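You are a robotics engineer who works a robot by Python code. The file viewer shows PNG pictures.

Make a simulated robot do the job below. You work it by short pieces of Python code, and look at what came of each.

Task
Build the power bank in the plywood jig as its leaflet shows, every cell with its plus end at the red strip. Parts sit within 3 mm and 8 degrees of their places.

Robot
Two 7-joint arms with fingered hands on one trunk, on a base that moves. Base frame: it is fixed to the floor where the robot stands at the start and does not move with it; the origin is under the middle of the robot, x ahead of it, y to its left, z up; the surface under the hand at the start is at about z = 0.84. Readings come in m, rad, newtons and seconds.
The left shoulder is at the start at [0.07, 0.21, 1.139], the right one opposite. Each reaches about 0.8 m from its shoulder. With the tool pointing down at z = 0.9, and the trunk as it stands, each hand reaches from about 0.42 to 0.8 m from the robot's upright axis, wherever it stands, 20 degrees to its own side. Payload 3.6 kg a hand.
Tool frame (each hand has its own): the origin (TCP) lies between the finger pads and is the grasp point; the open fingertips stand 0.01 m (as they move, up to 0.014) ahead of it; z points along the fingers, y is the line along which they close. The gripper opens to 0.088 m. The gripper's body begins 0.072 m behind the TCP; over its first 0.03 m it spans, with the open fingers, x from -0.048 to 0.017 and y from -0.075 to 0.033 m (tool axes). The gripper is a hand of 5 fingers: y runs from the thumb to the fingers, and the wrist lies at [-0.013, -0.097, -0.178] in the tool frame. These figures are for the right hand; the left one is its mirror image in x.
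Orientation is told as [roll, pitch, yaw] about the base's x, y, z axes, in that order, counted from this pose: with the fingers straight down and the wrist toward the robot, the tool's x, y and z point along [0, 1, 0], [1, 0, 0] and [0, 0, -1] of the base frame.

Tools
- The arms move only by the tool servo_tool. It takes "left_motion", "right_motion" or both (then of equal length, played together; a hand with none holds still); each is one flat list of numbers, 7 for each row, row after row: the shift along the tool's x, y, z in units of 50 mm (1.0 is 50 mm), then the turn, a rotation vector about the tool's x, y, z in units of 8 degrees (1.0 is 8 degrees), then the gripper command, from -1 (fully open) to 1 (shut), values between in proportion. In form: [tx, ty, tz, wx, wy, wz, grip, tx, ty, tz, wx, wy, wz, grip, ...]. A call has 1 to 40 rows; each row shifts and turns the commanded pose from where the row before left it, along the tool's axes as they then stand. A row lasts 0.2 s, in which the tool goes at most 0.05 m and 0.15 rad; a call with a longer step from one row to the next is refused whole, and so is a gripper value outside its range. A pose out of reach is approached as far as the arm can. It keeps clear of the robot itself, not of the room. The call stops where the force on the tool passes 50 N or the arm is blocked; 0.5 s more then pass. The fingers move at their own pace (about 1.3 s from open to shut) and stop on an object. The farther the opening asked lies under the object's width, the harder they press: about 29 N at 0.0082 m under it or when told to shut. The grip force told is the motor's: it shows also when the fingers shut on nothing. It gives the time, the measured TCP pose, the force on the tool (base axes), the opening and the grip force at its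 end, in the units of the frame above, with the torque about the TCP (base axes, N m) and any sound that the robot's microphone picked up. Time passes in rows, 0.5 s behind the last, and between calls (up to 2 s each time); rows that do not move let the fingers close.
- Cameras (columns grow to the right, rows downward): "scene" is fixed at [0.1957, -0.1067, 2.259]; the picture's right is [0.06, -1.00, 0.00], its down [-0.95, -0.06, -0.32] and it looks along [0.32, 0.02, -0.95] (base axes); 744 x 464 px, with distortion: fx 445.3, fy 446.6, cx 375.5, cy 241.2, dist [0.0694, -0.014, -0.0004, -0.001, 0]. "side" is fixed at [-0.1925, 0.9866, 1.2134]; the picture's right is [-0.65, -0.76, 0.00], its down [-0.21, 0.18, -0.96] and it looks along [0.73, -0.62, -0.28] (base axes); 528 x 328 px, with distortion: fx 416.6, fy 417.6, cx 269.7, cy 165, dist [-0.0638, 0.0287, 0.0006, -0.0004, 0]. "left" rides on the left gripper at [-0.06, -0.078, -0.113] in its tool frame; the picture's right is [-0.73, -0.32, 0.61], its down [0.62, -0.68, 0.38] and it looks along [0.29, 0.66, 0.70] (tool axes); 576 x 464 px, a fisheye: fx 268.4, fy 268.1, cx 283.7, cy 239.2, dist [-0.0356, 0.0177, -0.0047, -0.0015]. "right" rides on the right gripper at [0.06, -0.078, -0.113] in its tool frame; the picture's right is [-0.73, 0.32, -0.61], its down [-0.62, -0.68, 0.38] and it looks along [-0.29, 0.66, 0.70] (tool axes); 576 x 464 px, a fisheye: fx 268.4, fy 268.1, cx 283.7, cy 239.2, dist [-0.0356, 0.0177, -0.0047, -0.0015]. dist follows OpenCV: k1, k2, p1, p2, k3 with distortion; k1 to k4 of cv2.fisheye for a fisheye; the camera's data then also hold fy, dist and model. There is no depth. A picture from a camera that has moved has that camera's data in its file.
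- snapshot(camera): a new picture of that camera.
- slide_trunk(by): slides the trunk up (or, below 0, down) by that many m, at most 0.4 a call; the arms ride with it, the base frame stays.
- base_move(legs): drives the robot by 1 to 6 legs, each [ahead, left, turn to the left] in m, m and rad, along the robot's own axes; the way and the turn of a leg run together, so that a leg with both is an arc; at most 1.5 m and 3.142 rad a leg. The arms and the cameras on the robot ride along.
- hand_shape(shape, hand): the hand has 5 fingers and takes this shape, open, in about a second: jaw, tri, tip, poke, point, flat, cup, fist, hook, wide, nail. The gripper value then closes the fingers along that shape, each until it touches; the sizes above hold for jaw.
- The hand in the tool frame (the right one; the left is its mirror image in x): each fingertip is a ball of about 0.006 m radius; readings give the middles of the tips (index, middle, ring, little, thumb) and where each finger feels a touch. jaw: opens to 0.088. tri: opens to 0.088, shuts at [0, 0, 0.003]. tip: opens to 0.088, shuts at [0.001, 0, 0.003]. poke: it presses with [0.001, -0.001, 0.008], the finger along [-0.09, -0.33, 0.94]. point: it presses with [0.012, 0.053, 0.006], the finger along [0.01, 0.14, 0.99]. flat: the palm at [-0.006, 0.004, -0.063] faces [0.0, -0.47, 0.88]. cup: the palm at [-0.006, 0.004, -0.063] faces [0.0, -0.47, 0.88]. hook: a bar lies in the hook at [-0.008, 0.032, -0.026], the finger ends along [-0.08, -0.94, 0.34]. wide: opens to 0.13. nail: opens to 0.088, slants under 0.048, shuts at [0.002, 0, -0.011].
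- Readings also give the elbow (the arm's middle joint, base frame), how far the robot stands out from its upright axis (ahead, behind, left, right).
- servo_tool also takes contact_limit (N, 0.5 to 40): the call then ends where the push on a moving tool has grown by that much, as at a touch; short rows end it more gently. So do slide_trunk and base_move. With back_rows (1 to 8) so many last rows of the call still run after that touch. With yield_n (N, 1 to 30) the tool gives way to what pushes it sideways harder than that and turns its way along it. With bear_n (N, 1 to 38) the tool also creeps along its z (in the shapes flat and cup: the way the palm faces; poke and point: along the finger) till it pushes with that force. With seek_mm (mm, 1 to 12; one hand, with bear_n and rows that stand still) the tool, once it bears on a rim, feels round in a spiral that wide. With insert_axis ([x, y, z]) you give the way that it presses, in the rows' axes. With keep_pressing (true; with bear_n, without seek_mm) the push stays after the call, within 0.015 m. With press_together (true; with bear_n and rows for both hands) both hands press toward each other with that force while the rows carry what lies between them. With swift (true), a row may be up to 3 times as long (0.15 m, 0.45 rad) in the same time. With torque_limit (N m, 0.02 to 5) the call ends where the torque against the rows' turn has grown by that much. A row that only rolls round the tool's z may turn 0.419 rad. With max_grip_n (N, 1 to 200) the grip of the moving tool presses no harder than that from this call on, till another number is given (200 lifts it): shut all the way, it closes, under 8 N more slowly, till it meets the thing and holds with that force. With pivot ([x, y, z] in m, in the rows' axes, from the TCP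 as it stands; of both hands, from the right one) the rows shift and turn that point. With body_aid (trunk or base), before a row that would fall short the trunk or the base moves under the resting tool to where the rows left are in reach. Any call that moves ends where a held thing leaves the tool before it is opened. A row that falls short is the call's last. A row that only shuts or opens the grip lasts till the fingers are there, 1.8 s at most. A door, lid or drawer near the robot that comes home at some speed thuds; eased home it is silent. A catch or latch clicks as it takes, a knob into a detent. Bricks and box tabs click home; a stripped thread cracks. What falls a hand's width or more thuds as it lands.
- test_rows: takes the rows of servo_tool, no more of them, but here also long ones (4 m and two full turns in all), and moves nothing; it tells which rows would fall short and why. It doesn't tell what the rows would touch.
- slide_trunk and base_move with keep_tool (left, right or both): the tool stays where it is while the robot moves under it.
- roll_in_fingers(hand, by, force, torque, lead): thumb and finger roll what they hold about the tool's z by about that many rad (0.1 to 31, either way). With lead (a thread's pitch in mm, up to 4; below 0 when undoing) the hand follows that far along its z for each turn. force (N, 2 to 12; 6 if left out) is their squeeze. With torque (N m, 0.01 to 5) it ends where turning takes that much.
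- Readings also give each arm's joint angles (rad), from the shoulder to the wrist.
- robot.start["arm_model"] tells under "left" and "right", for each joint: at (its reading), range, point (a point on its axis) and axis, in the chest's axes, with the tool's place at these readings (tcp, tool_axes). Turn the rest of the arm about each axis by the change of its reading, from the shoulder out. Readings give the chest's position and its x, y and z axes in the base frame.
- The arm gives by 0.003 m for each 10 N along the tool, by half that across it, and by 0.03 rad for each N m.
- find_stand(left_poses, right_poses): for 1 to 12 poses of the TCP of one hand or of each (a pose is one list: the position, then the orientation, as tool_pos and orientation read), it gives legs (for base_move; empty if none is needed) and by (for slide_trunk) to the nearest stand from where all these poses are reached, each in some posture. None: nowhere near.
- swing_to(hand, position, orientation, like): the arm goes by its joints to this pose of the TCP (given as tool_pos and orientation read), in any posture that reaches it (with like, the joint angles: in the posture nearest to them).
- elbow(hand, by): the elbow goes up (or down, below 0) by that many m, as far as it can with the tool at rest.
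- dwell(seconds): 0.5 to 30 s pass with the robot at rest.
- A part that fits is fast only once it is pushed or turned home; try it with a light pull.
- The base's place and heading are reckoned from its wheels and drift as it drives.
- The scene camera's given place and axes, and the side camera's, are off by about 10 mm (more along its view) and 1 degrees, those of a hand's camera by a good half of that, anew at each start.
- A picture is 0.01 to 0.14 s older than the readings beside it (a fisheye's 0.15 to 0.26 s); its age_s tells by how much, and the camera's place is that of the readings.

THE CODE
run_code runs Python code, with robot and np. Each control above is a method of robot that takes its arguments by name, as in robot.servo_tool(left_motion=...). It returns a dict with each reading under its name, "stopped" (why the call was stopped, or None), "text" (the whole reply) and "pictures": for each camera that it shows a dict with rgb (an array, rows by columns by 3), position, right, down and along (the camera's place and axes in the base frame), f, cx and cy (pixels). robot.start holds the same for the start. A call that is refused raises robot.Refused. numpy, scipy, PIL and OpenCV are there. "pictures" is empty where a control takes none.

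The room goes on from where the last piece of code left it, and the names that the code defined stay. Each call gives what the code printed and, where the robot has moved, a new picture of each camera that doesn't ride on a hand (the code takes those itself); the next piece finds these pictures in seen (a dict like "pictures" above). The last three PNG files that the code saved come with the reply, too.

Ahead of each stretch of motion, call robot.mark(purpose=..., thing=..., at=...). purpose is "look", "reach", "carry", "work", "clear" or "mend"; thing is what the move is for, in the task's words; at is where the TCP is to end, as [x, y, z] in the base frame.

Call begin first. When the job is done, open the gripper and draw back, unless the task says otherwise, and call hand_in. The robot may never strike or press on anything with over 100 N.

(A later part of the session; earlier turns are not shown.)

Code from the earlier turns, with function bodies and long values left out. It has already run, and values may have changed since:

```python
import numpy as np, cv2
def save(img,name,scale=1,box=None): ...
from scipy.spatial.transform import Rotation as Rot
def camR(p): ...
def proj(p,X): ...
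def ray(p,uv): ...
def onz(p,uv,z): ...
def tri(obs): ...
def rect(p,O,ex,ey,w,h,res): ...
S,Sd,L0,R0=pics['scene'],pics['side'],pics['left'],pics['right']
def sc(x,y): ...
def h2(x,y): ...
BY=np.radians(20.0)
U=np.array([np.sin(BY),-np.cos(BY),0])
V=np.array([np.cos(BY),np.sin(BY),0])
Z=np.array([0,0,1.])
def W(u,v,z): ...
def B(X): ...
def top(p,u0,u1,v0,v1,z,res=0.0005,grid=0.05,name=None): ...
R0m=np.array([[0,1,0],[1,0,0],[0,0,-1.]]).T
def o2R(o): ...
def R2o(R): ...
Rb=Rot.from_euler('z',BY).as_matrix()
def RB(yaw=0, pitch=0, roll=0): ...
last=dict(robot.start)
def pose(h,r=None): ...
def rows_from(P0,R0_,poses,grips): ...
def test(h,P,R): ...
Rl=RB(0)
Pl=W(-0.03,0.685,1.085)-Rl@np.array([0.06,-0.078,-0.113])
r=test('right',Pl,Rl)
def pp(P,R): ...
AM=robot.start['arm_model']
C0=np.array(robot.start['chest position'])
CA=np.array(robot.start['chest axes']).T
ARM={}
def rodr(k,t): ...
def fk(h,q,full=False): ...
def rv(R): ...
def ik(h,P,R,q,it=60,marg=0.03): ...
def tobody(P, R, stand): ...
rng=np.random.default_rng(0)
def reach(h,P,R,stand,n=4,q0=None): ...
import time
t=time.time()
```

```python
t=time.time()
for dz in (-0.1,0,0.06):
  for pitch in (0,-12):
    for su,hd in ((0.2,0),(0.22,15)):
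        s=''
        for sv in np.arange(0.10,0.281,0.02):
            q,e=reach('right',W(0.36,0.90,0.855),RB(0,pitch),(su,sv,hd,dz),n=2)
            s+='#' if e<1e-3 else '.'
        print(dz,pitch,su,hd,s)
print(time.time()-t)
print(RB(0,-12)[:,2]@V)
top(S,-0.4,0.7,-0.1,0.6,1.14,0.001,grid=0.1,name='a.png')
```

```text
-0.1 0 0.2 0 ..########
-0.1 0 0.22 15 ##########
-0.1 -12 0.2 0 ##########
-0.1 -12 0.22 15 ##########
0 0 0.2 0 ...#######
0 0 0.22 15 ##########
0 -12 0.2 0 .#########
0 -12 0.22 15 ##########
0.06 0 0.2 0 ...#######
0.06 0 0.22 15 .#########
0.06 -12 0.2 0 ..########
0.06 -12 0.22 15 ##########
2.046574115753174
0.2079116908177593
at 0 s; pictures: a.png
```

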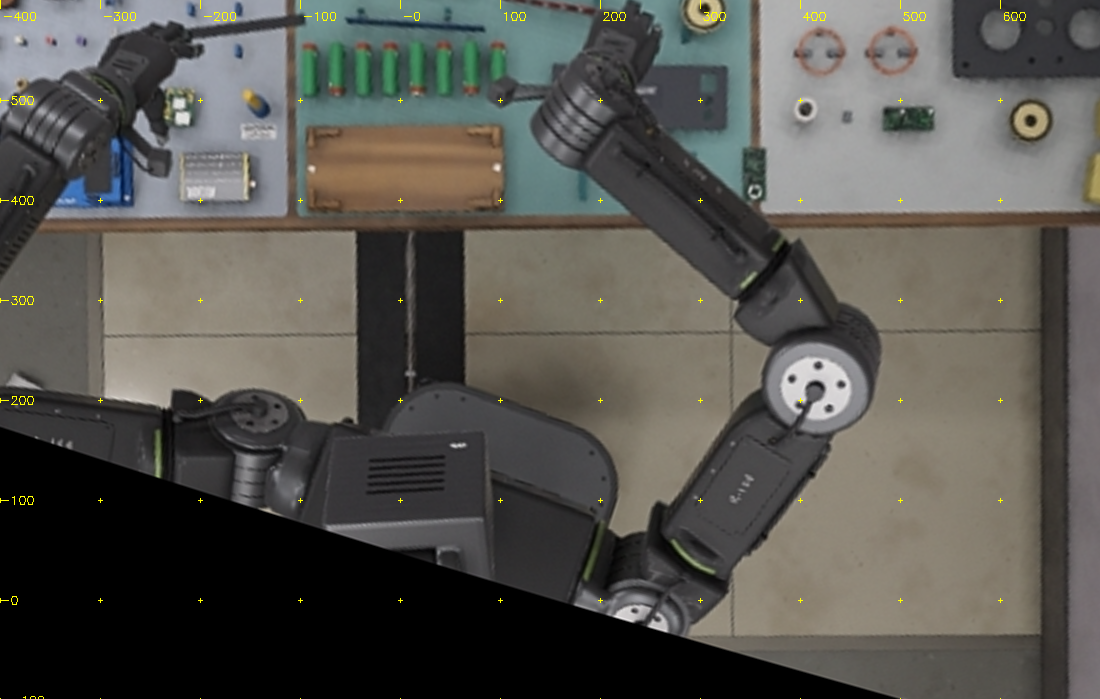

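```python
PS=[('right',(0.36,0.905,0.855),0),('right',(-0.045,0.498,0.87),0),('right',(-0.045,0.498,0.93),0),('right',(0.045,0.498,0.87),90),('right',(0.045,0.498,0.87),0),('right',(0.315,0.76,0.86),90),('right',(0.26,0.83,0.85),0),('right',(0.4,0.49,0.85),90),
('left',(-0.17,0.615,0.85),-90),('left',(0.07,0.615,0.85),-90),('left',(-0.14,0.498,0.87),-90),('left',(0.02,0.498,0.87),-90),('left',(-0.135,0.615,0.85),90),('left',(0.035,0.615,0.85),90),
('right',(-0.17,0.615,0.85),90),('right',(-0.14,0.498,0.87),90),('right',(0.035,0.615,0.85),-90),('right',(-0.135,0.615,0.85),-90),('left',(-0.04,0.67,0.855),0),('left',(-0.07,0.46,0.87),0),('right',(-0.07,0.53,0.87),0)]
t=time.time()
for st in [(0.2,0.14,10,0),(0.2,0.12,20,0),(0.24,0.10,20,0),(0.24,0.10,30,0),(0.24,0.10,20,0.08),(0.24,0.10,20,-0.08),(0.28,0.10,30,0),(0.2,0.06,20,0),(0.2,0.06,10,0),(0.2,0.06,0,0)]:
    print(st,''.join('#' if reach(h,W(*x),RB(y),st,n=6)[1]<1e-3 else '.' for h,x,y in PS))
print(time.time()-t)
```

```text
(0.2, 0.14, 10, 0) #.##########...#..#..
(0.2, 0.12, 20, 0) ############..##..###
(0.24, 0.1, 20, 0) ########.#####.#..###
(0.24, 0.1, 30, 0) ########.####.##..###
(0.24, 0.1, 20, 0.08) ########.#####.#..###
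(0.24, 0.1, 20, -0.08) ########.#####.#..###
(0.28, 0.1, 30, 0) ########.#####.#..###
(0.2, 0.06, 20, 0) .#######.####..#..###
(0.2, 0.06, 10, 0) .####.##.###.#.#...##
(0.2, 0.06, 0, 0) ...##..#####.#....##.
22.205797910690308
at 0 s; pictures: none, as the robot has not moved
```

```python
def show(r,hs=('left','right')):
    global last
    last.update({k:v for k,v in r.items() if k not in('pictures','text')})
    if r.get('stopped'): print('STOPPED',r['stopped'])
    for h in hs:
        if h+'_tool_pos' in r:
            P,R=pose(h); e=np.degrees(Rot.from_matrix(Rb.T@R@R0m.T).as_euler('xyz'))
            print(h,'uvz',np.round(B(P)*1000,1),'rpy',np.round(e,1),'F',np.round(B(np.array(r[h+'_ft_force'])),1),'w',r[h+'_width'],'gf',r[h+'_finger_force'],'q',r[h+'_joint angles'])
    ex=[k for k in r if not (k.startswith('left_') or k.startswith('right_')) and k not in('pictures','text','stopped','trunk travel left (down, up)','stands out','chest position','chest axes','robot x, y, heading')]
    print({k:r[k] for k in ex},{k:r[k] for k in r if 'touch' in k or 'mean' in k})
th=np.radians(40); d=Rot.from_euler('z',-th/2).as_matrix()@W(0.22,0.12,0)/(2*np.sin(th/2)/th)
robot.mark(purpose='reach',thing='the power bank parts and their leaflet',at=[float(x) for x in W(0.046,0.642,1.165)])
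r=robot.base_move(legs=[[float(d[0]),float(d[1]),float(th)]])
print(r['text']); show(r)
print(r['pictures'].keys())
```

```text
time_s: 2.4
left_tool_pos: [0.2346, 0.3987, 1.0868]
left_orientation: [-0.009, -0.011, 0.696]
left_ft_force: [-0.1, 0.2, -0.3]
left_wrist_torque: [0.01, -0.02, 0.01]
left_width: 0.0878
left_finger_force: 0.1
left_shape: jaw
left_fingertips: [[-0.0052, 0.0491, 0.0021], [0.0094, 0.0496, 0.0022], [0.023, 0.0497, 0.0001], [0.036, 0.0476, -0.0156], [0.0004, -0.0494, 0.0009]]
left_joint angles: [0.621, 2.072, -0.459, 2.168, 1.777, -0.904, 0.421]
left_elbow: [-0.1127, 0.2141, 1.266]
right_tool_pos: [0.6172, 0.1721, 1.1634]
right_orientation: [-0.001, -0.003, 0.692]
right_ft_force: [-1.2, 0.5, -1.0]
right_wrist_torque: [-0.04, -0.04, -0.04]
right_width: 0.0877
right_finger_force: 0.0
right_shape: jaw
right_fingertips: [[0.0054, 0.0494, 0.0022], [-0.0089, 0.0497, 0.0027], [-0.0237, 0.0499, 0.0004], [-0.036, 0.0483, -0.0161], [-0.0003, -0.0505, 0.0008]]
right_joint angles: [2.18, 0.339, -1.731, 1.55, 1.538, -1.398, 1.218]
right_elbow: [0.6136, -0.187, 1.3056]
trunk travel left (down, up): [-0.676, 0.264]
robot x, y, heading: [0.188, -0.1678, 0.69]
stands out: [0.612, 0.267, 0.561, 0.348]
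chest position: [0.1875, -0.1652, 1.1398]
chest axes: [[0.7705, 0.6374, -0.0014], [-0.6374, 0.7705, -0.0023], [-0.0004, 0.0027, 1.0]]
left uvz [-294.4  356.8 1086.8] rpy [-0.5 -0.6 19.9] F [-0.2 -0.  -0.3] w 0.0878 gf 0.1 q [0.621, 2.072, -0.459, 2.168, 1.777, -0.904, 0.421]
right uvz [  49.4  638.8 1163.4] rpy [-0.1 -0.2 19.6] F [-0.9 -1.  -1. ] w 0.0877 gf 0.0 q [2.18, 0.339, -1.731, 1.55, 1.538, -1.398, 1.218]
{'time_s': 2.4} {}
dict_keys([])
at 2 s; pictures: scene, side
```

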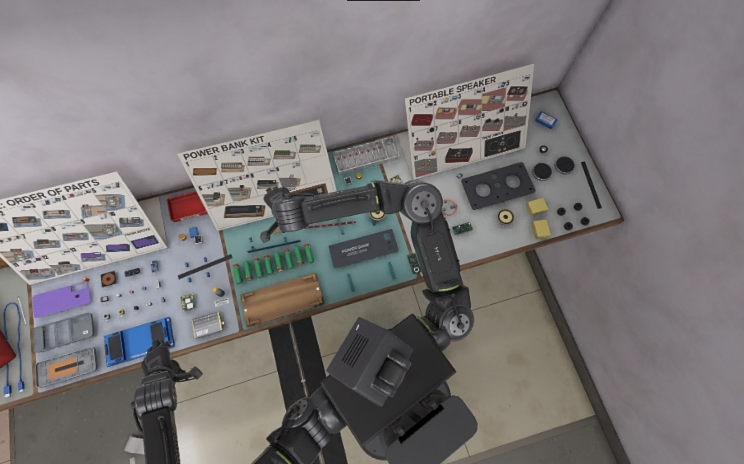

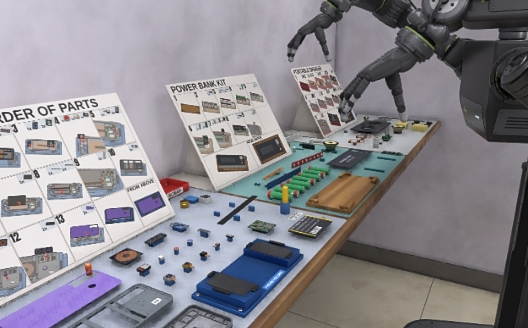

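```python
LOG=[]
def snap(c,n=1):
    ims=[];
    for i in range(n):
        p=robot.snapshot(camera=c)['pictures'][c]; ims.append(p['rgb'].astype(np.float32))
    p=dict(p); p['rgb']=np.clip(np.mean(ims,0)+0.5,0,255).astype(np.uint8); p['cam']=c; p['f32']=np.mean(ims,0)
    if n>1: p['noise']=float(np.std(ims[0]-ims[-1]))
    p['tool']=pose(c) if c in('left','right') else None
    p['t']=last['time_s']; p['id']=len(LOG); LOG.append(p)
    return p
R1=snap('right',4);L1=snap('left',4);S1=snap('scene',4);Sd1=snap('side',4)
print(R1['noise'],S1['noise'])
for h,p in (('left',L1),('right',R1)):
    P,R=pose(h); print(R.T@(p['position']-P))
save(R1['rgb'],'a.png',2);save(L1['rgb'],'b.png',2)
top(S1,-0.25,0.55,0.40,1.0,0.845,0.0006,name='c.png');
```

```text
1.5998096466064453 1.083133578300476
[-0.05937055 -0.07864407 -0.11334222]
[ 0.06178562 -0.07654564 -0.114792  ]
at 2 s; pictures: a.png, b.png, c.png
```

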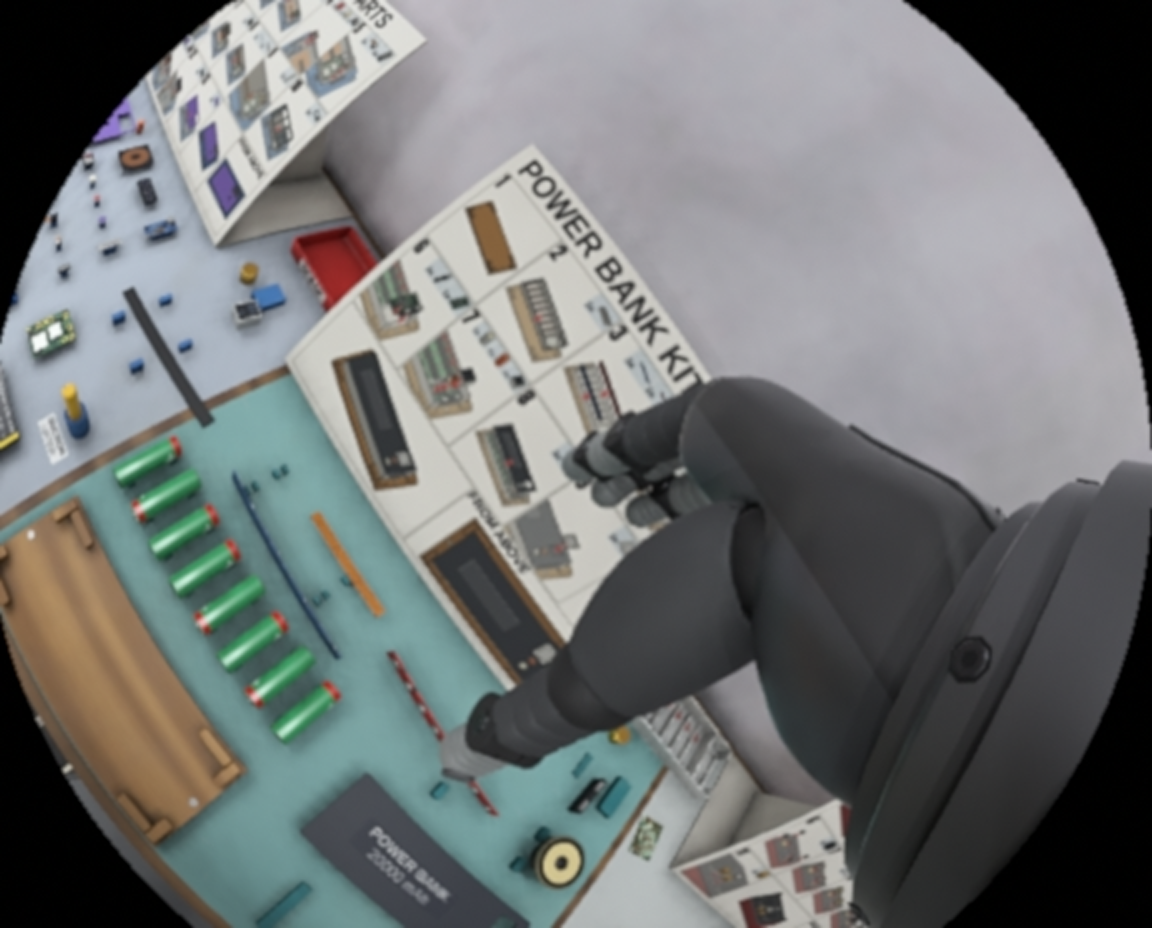

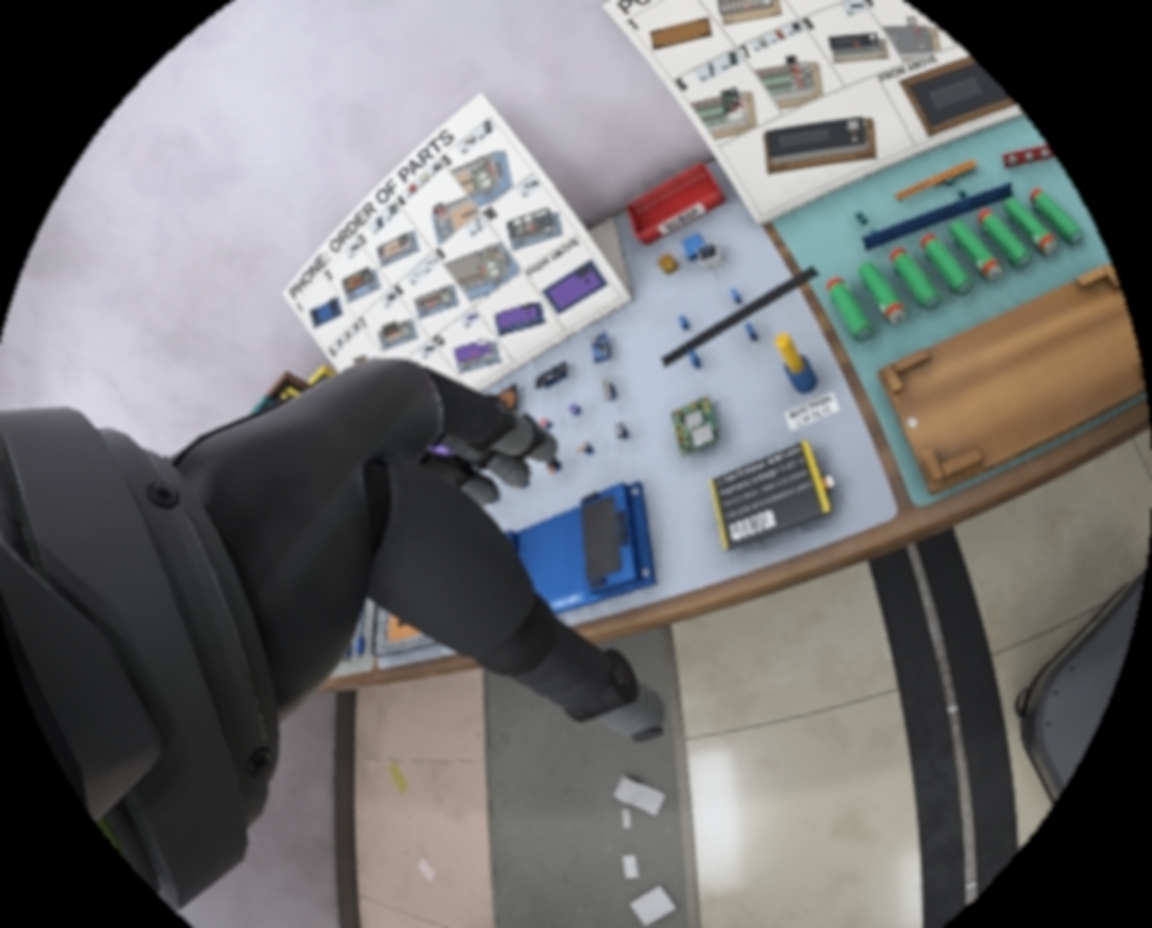

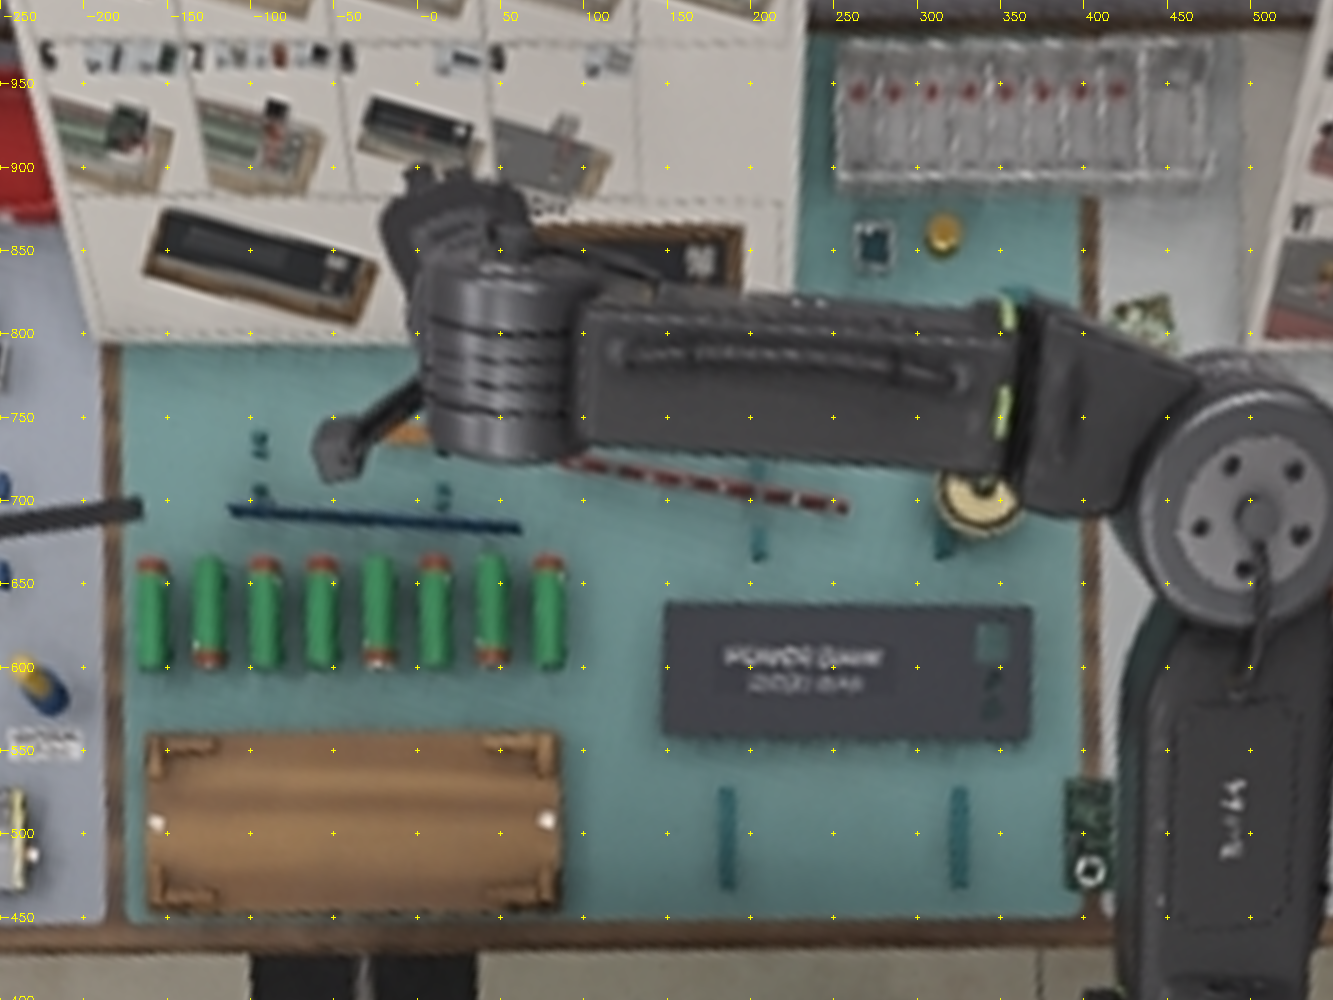

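```python
CAMT={'right':(np.array([0.06,-0.078,-0.113]),camR(R0)@o2R(robot.start['right_orientation'])),'left':(np.array([-0.06,-0.078,-0.113]),camR(L0)@o2R(robot.start['left_orientation']))}
def vcam(h,P,R):
    c,M=CAMT[h];A=M@R.T
    return dict(position=P+R@c,right=A[0],down=A[1],along=A[2],f=268.4,fy=268.1,cx=283.7,cy=239.2,dist=R0['dist'],model='fisheye')
poly=np.array([(562,450),(620,410),(720,372),(850,420),(1000,505),(1152,455),(1152,928),(850,928),(845,805),(755,670),(600,735),(500,780),(440,775),(440,740),(490,690),(565,645),(600,570),(640,535),(590,500)])/2
MASK=np.zeros((464,576),np.uint8);cv2.fillPoly(MASK,[poly.astype(np.int32)],1)
MASK[R1['rgb'].sum(2)<12]=1
uu,vv=np.meshgrid(np.arange(576),np.arange(464))
def simview(h,P,R,src,plane):
    c=vcam(h,P,R); v=ray(c,np.stack([uu,vv],-1)); O,n=plane
    t=((O-c['position'])@n)/(v@n); t=np.where(t>0,t,np.nan)
    t2=(0.84-c['position'][2])/v[...,2]; t2=np.where(t2>0,t2,np.nan)
    t=np.fmin(t,t2); X=c['position']+v*np.nan_to_num(t,nan=5)[...,None]
    q=proj(src,X).astype(np.float32); im=cv2.remap(src['rgb'],q[...,0],q[...,1],cv2.INTER_LINEAR)
    m=MASK if h=='right' else MASK[:,::-1]
    im[m>0]=40
    return im
a=onz(S,sc(243,602),0.84);b=onz(S,sc(842,447),0.84)
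print(B(a),B(b))
nL=np.cross(U,0.145*V+0.27*Z);nL/=np.linalg.norm(nL)
ims=[]
for (cu,cv_,cz,yw,pt) in [(-0.03,0.70,1.07,0,0),(-0.03,0.70,1.05,-15,0),(-0.03,0.71,1.06,-10,10),(0.0,0.71,1.07,-10,0)]:
    R=RB(yw,pt);P=W(cu,cv_,cz)-R@CAMT['right'][0]
    ims.append(simview('right',P,R,S,(W(0,0.797,0.84),nL)))
    tips=np.array(last['right_fingertips'])@R.T+P
    print(B(P),(tips-W(0,0.78,0.84))@nL, test('right',P,R)['text'][:150])
save(np.vstack([np.hstack(ims[:2]),np.hstack(ims[2:])]),'a.png')
```

```text
[-0.19107123  0.79816313  0.84      ] [0.22379313 0.79445328 0.84      ]
[0.03  0.778 0.957] [0.0125558  0.01205494 0.01296693 0.02218311 0.10122952] every row is in reach
right fingertips at the last pose, as now bent (base frame): [[0.787, 0.258, 0.956], [0.793, 0.245, 0.955], [0.797, 0.232, 0.958
[0.04814344 0.75981307 0.937     ] [0.0193675  0.0221363  0.02642897 0.03840174 0.10634201] every row is in reach
right fingertips at the last pose, as now bent (base frame): [[0.78, 0.222, 0.936], [0.782, 0.208, 0.935], [0.783, 0.194, 0.938]
[0.03901988 0.75590498 0.93517217] [0.01846895 0.02021799 0.02301997 0.03160232 0.11334737] every row is in reach
right fingertips at the last pose, as now bent (base frame): [[0.771, 0.233, 0.926], [0.774, 0.22, 0.925], [0.777, 0.206, 0.927]
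[0.07263302 0.77639611 0.957     ] [0.01380389 0.0154947  0.01867352 0.02974998 0.10201253] every row is in reach
right fingertips at the last pose, as now bent (base frame): [[0.803, 0.209, 0.956], [0.806, 0.195, 0.955], [0.809, 0.182, 0.958
at 2 s; pictures: scene, side, a.png
```

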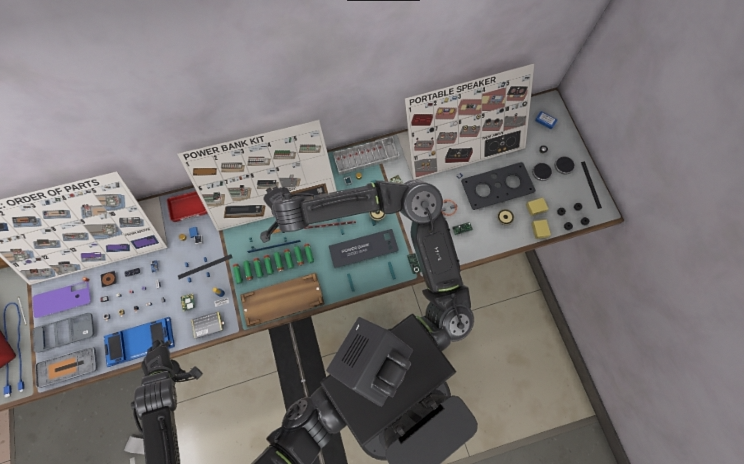

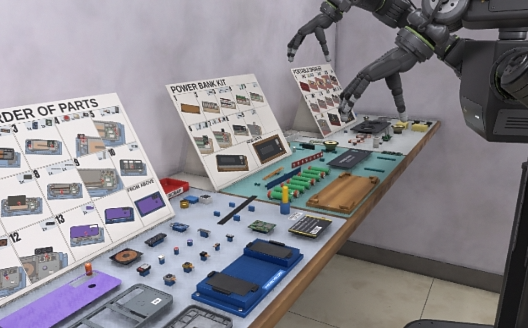

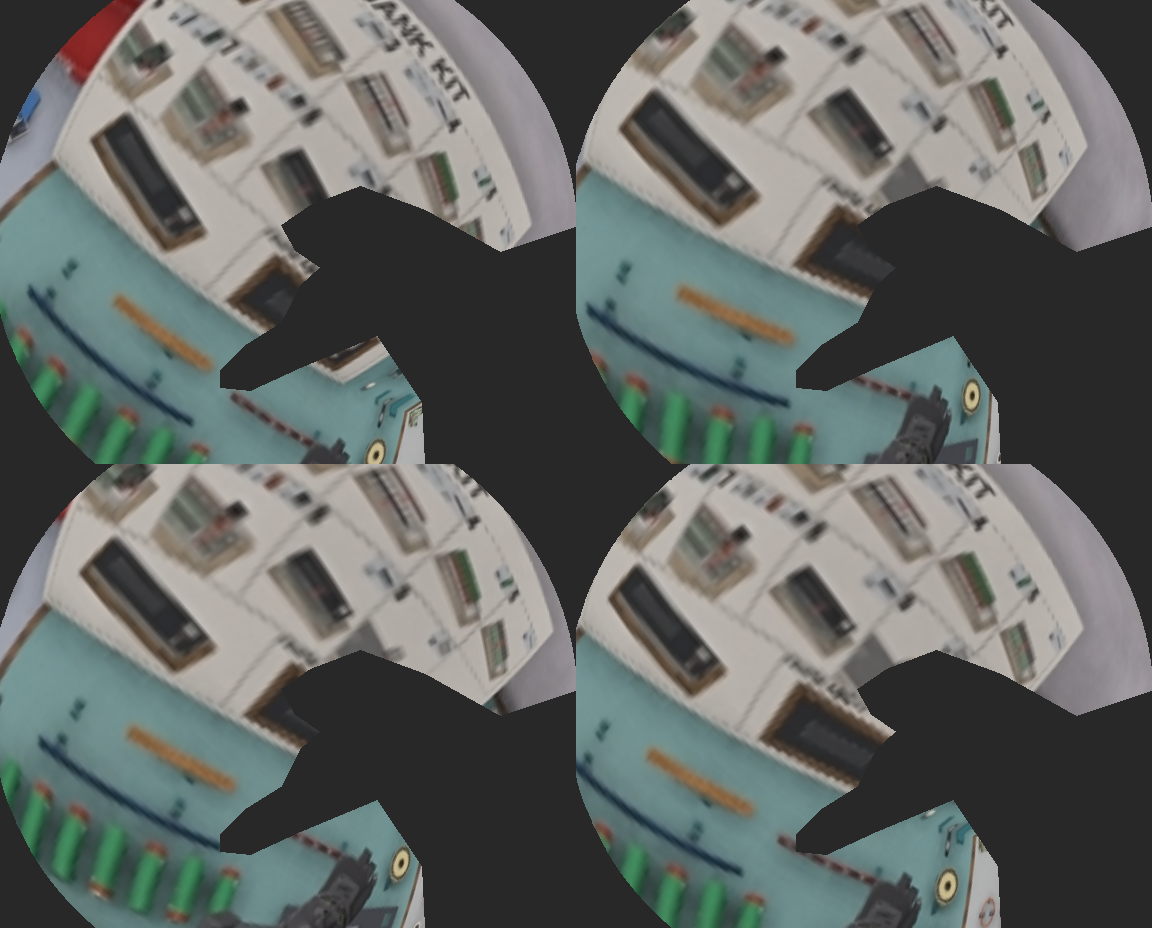

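```python
from scipy.spatial.transform import Slerp
GRIP={'left':-1.0,'right':-1.0}
def path(P0,Rs,wps,g0,g1,step=0.035,astep=0.12,blend=0.03,nmin=1,gspan=(0,1),ease=True):
    # wps: list of (P,R); polyline with rounded corners, sampled evenly
    Ps=[P0]+[w[0] for w in wps];Rl=[Rs]+[w[1] for w in wps]
    seg=[max(np.linalg.norm(Ps[i+1]-Ps[i])/step,np.linalg.norm(rv(Rl[i].T@Rl[i+1]))/astep,1e-3) for i in range(len(wps))]
    T=np.r_[0,np.cumsum(seg)];Ps=np.array(Ps)
    sl=Slerp(T,Rot.from_matrix(np.array(Rl)))
    lin=lambda t:np.array([np.interp(t,T,Ps[:,k]) for k in range(3)])
    def pos(t):
        for i in range(1,len(T)-1):
            l0=np.linalg.norm(Ps[i]-Ps[i-1]);l1=np.linalg.norm(Ps[i+1]-Ps[i])
            a=seg[i-1]*min(0.5,blend/max(l0,1e-6));b=seg[i]*min(0.5,blend/max(l1,1e-6))
            if T[i]-a<t<T[i]+b:
                s=(t-T[i]+a)/(a+b);return (1-s)**2*lin(T[i]-a)+2*s*(1-s)*Ps[i]+s*s*lin(T[i]+b)
        return lin(t)
    n=max(nmin,int(np.ceil(T[-1]-1e-6)))
    if ease and n>=3:
        wts=np.r_[0.55,np.ones(n-1),0.45]
    else: wts=np.ones(n)
    ts=np.cumsum(wts)/wts.sum()*T[-1];ts[-1]=T[-1]
    poses=[(pos(t),sl(min(t,T[-1])).as_matrix()) for t in ts]
    gs=[g0+(g1-g0)*float(np.clip((t/T[-1]-gspan[0])/max(gspan[1]-gspan[0],1e-6),0,1)) for t in ts]
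    return poses,gs
CMD={}
def start_pose(h):
    return CMD.get(h) or pose(h)
def plan(h,wps,g=None,hold=0,**kw):
    P0,Rs=start_pose(h);g1=GRIP[h] if g is None else g
    poses,gs=path(P0,Rs,wps,GRIP[h],g1,**kw)
    poses+= [poses[-1]]*hold; gs+=[g1]*hold
    return rows_from(P0,Rs,poses,gs),poses,g1
def go(h,wps,g=None,opt={},dry=False,quiet=False,**kw):
    rows,poses,g1=plan(h,wps,g,**kw)
    if dry:
        r=robot.test_rows(**{h+'_motion':rows});print(len(poses),'rows:',r['text'].split('\n')[0]);return r
    r=robot.servo_tool(**{h+'_motion':rows},**opt);GRIP[h]=g1
    show(r,(h,))
    P,R=pose(h);print('  err mm',np.round(B(P-poses[-1][0])*1000,1),'deg',np.round(np.degrees(B(rv(R@poses[-1][1].T))),2))
    return r
def mark(p,t,X): robot.mark(purpose=p,thing=t,at=[float(x) for x in X])
R=RB(-3,0);P=W(-0.085,0.685,1.06)-R@CAMT['right'][0]
tips=np.array(last['right_fingertips'])@R.T+P
print(B(P),(tips-W(0,0.78,0.84))@nL)
r=go('right',[(P,R)],dry=True)
if 'every row' in r['text']:
    mark('look','the leaflet',P)
    r=go('right',[(P,R)])
    print(r['text'])
    R2=snap('right',6); print(pose('right')[1].T@(R2['position']-pose('right')[0]))
    save(R2['rgb'],'a.png',2.5)
```

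```text
[-0.02100002  0.75975295  0.947     ] [0.02371075 0.02386959 0.02546422 0.03524559 0.11252667]
9 rows: every row is in reach
right uvz [-20.2 760.5 948.9] rpy [-0.3  0.2 -3. ] F [-0.4  0.5  0. ] w 0.0879 gf 0.0 q [1.651, -0.086, -1.833, 0.771, 1.187, -1.264, 1.367]
{'time_s': 4.8, "right joints allow a turn about the tool's z of": [0.175, -1.396]} {}
  err mm [0.8 0.7 1.9] deg [-0.24 -0.27  0.02]
time_s: 4.8
left_tool_pos: [0.237, 0.398, 1.0854]
left_orientation: [-0.008, -0.009, 0.696]
left_ft_force: [-0.2, -0.8, 0.6]
left_wrist_torque: [0.04, -0.02, -0.02]
left_width: 0.0878
left_finger_force: 0.1
left_shape: jaw
left_fingertips: [[-0.0052, 0.0491, 0.0021], [0.0094, 0.0496, 0.0022], [0.023, 0.0497, 0.0001], [0.036, 0.0476, -0.0156], [0.0004, -0.0494, 0.0009]]
left_joint angles: [0.621, 2.072, -0.457, 2.171, 1.775, -0.904, 0.426]
left_elbow: [-0.1127, 0.2141, 1.266]
right_tool_pos: [0.7077, 0.2791, 0.9489]
right_orientation: [-0.005, 0.004, 0.297]
right_ft_force: [0.3, 0.5, 0.0]
right_wrist_torque: [0.02, -0.03, 0.05]
right_width: 0.0879
right_finger_force: 0.0
right_shape: jaw
right_fingertips: [[0.0054, 0.0494, 0.0022], [-0.0089, 0.0497, 0.0027], [-0.0237, 0.0499, 0.0004], [-0.036, 0.0483, -0.0161], [-0.0003, -0.0505, 0.0008]]
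right_joint angles: [1.651, -0.086, -1.833, 0.771, 1.187, -1.264, 1.367]
right_elbow: [0.576, -0.0486, 1.161]
right joints allow a turn about the tool's z of: [0.175, -1.396]
trunk travel left (down, up): [-0.676, 0.264]
robot x, y, heading: [0.188, -0.1679, 0.69]
stands out: [0.744, 0.267, 0.561, 0.267]
chest position: [0.1887, -0.166, 1.1404]
chest axes: [[0.7707, 0.6372, -0.0025], [-0.6372, 0.7707, -0.0017], [0.0008, 0.0029, 1.0]]
[ 0.06137158 -0.07843989 -0.11289541]
at 5 s; pictures: scene, side, a.png
```

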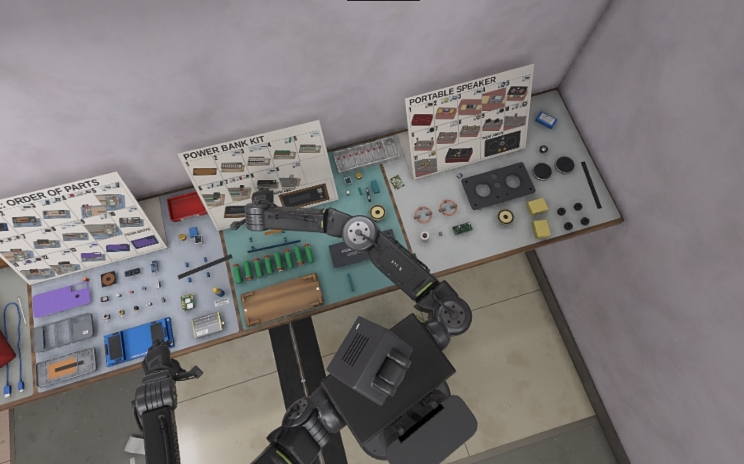

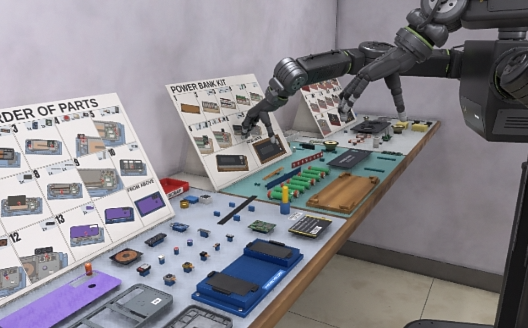

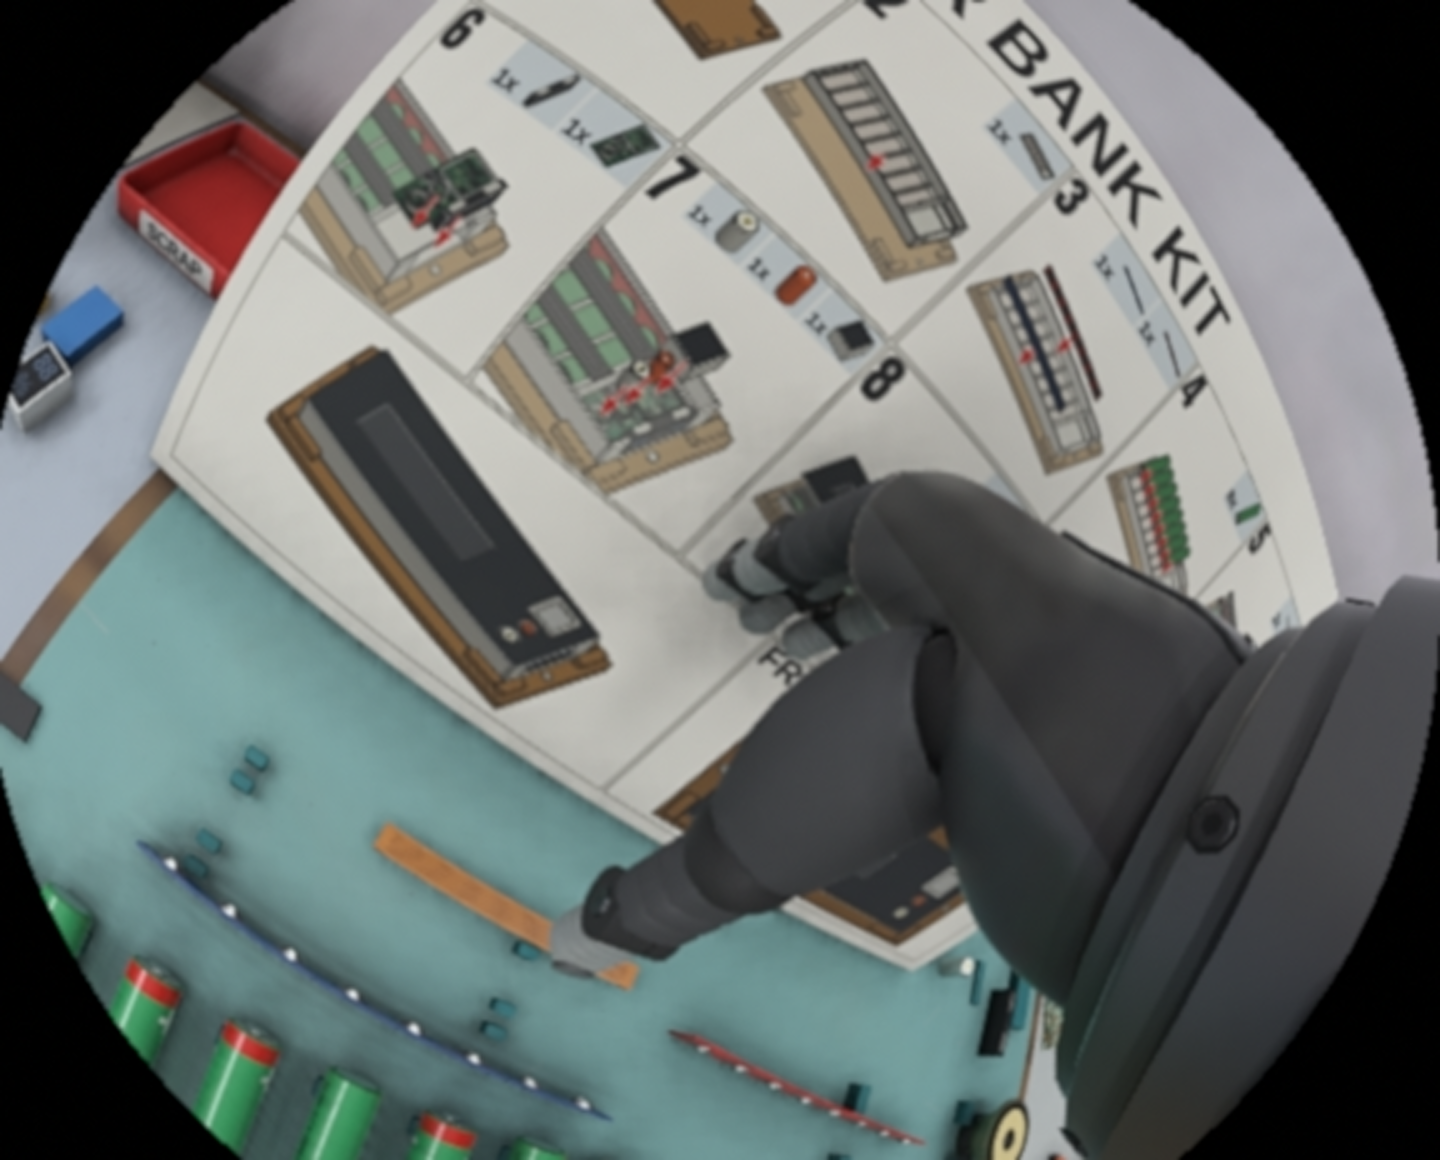

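```python
def h25(x,y): return np.array([(x+.5)/2.5-.5,(y+.5)/2.5-.5])
print(tri([(R2,h25(152,455)),(R1,h2(286,359)),(R0,h2(62,257))]))
print(tri([(R2,h25(912,968)),(R0,h2(397,408))]))
print(tri([(R1,h2(531,144)),(L1,h2(603,8)),(L0,h2(350,265))]))
LO=W(-0.2,0.778,0.845); LS=(0.143*V+0.268*Z);LS/=np.linalg.norm(LS)
def leaf(p,x0,x1,y0,y1,res):
    return rect(p,LO+U*x0+LS*y1,U,-LS,x1-x0,y1-y0,res)
def sharpen(im,s,a=1.0):
    f=im.astype(np.float32);return np.clip(f+a*(f-cv2.GaussianBlur(f,(0,0),s)),0,255).astype(np.uint8)
save(sharpen(leaf(R2,-0.01,0.18,0.09,0.195,0.00012),8,1.0),'a.png')
save(sharpen(leaf(R2,0.07,0.35,0.185,0.29,0.00018),7,1.0),'b.png')
save(sharpen(leaf(R2,0.0,0.22,0.0,0.1,0.00015),6,1.0),'c.png')
```

```text
(array([0.65476079, 0.44998778, 0.85454159]), [array([0.4, 0.6]), array([2.1, 0.4]), array([-1.9,  0.6])])
(array([0.79989405, 0.06551954, 0.84171034]), [array([ 2.1, -1.9]), array([-1.1,  1.5])])
(array([0.78499722, 0.49646225, 1.10538973]), [array([-0.9,  1.4]), array([ 1.8, -1.6]), array([-2.8,  2.4])])
at 5 s; pictures: a.png, b.png, c.png
```

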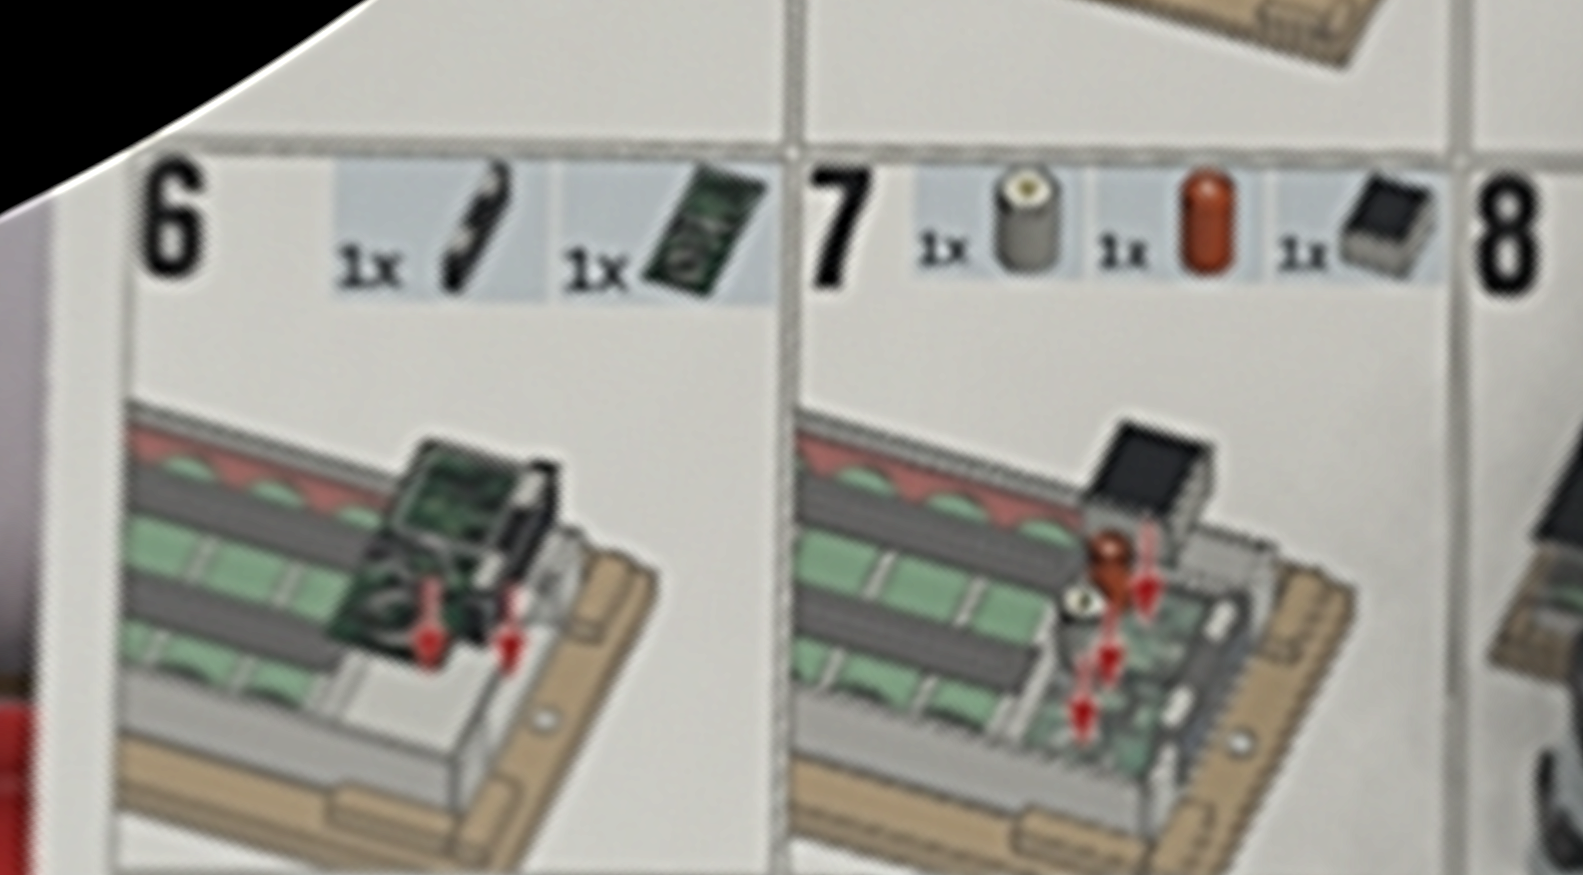

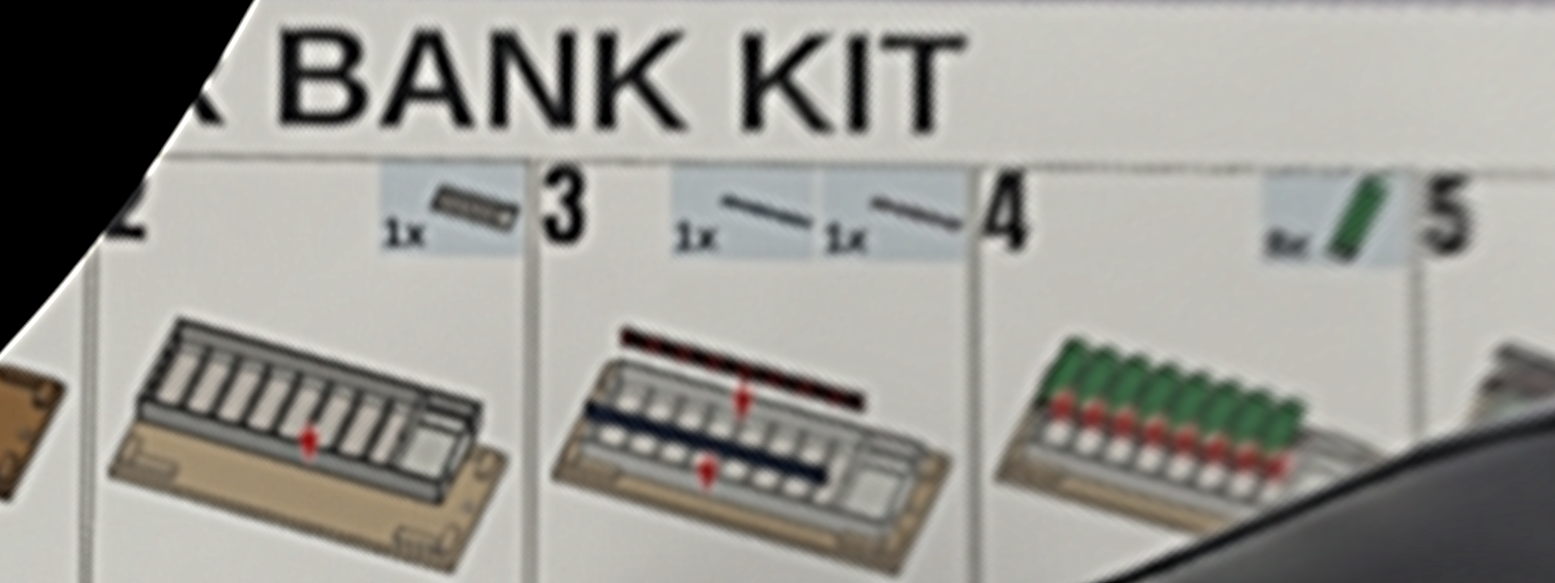

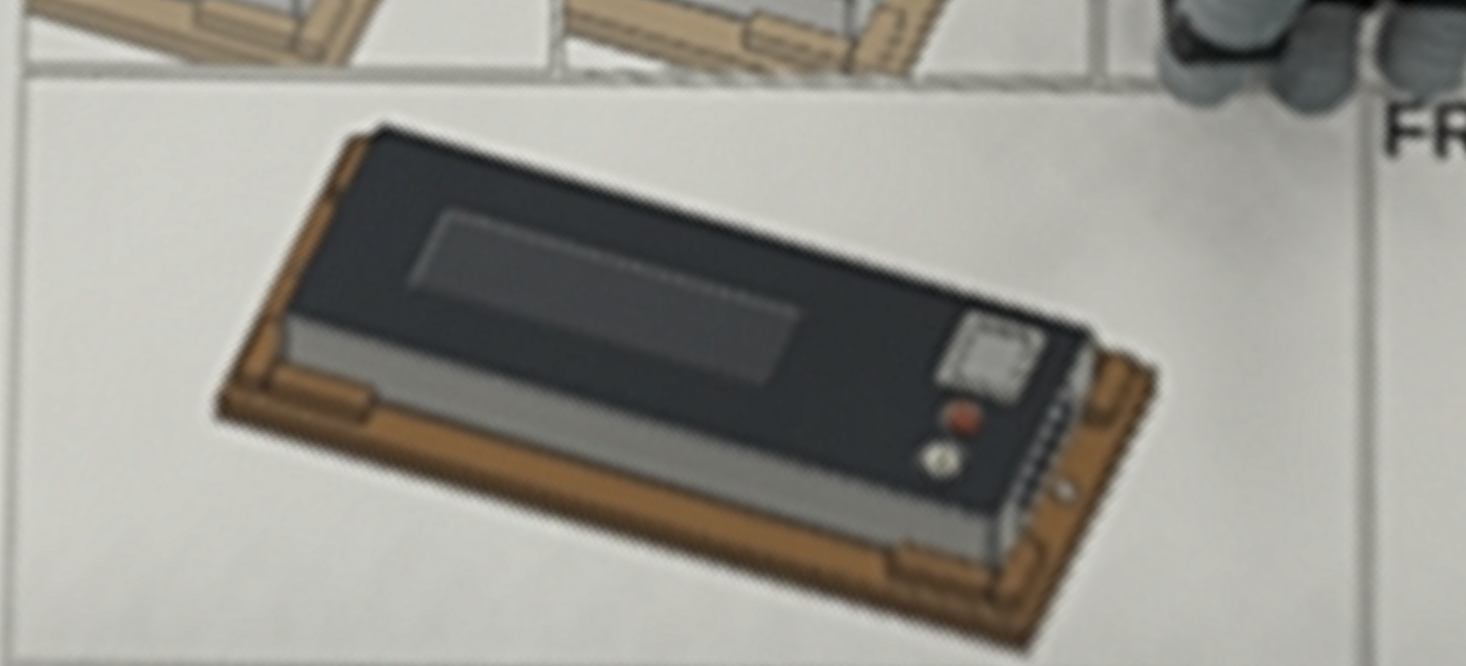

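```python
R=RB(-3,0);P=W(0.085,0.685,1.065)-R@CAMT['right'][0]
r=go('right',[(P,R)],dry=True)
if 'every row' in r['text']:
    mark('look','the leaflet',P)
    r=go('right',[(P,R)])
    R3=snap('right',6); print(pose('right')[1].T@(R3['position']-pose('right')[0]))
    save(R3['rgb'],'a.png',2.5)
    save(sharpen(leaf(R3,0.23,0.42,0.185,0.29,0.00012),8,1.0),'b.png')
    save(sharpen(leaf(R3,0.16,0.42,0.0,0.195,0.00018),6,1.0),'c.png')
```

```text
6 rows: every row is in reach
right uvz [149.2 759.9 949.7] rpy [ 0.1  0.1 -2.9] F [-0.3  0.9 -0.8] w 0.0879 gf 0.0 q [1.848, 0.503, -2.002, 1.545, 1.154, -1.21, 1.567]
{'time_s': 7.4, "right joints allow a turn about the tool's z of": [0.873, -2.094]} {}
  err mm [ 0.2  0.1 -2.3] deg [-0.11  0.12  0.13]
[ 0.0605741  -0.07820904 -0.11262288]
at 7 s; pictures: scene, side, a.png, b.png, c.png
```

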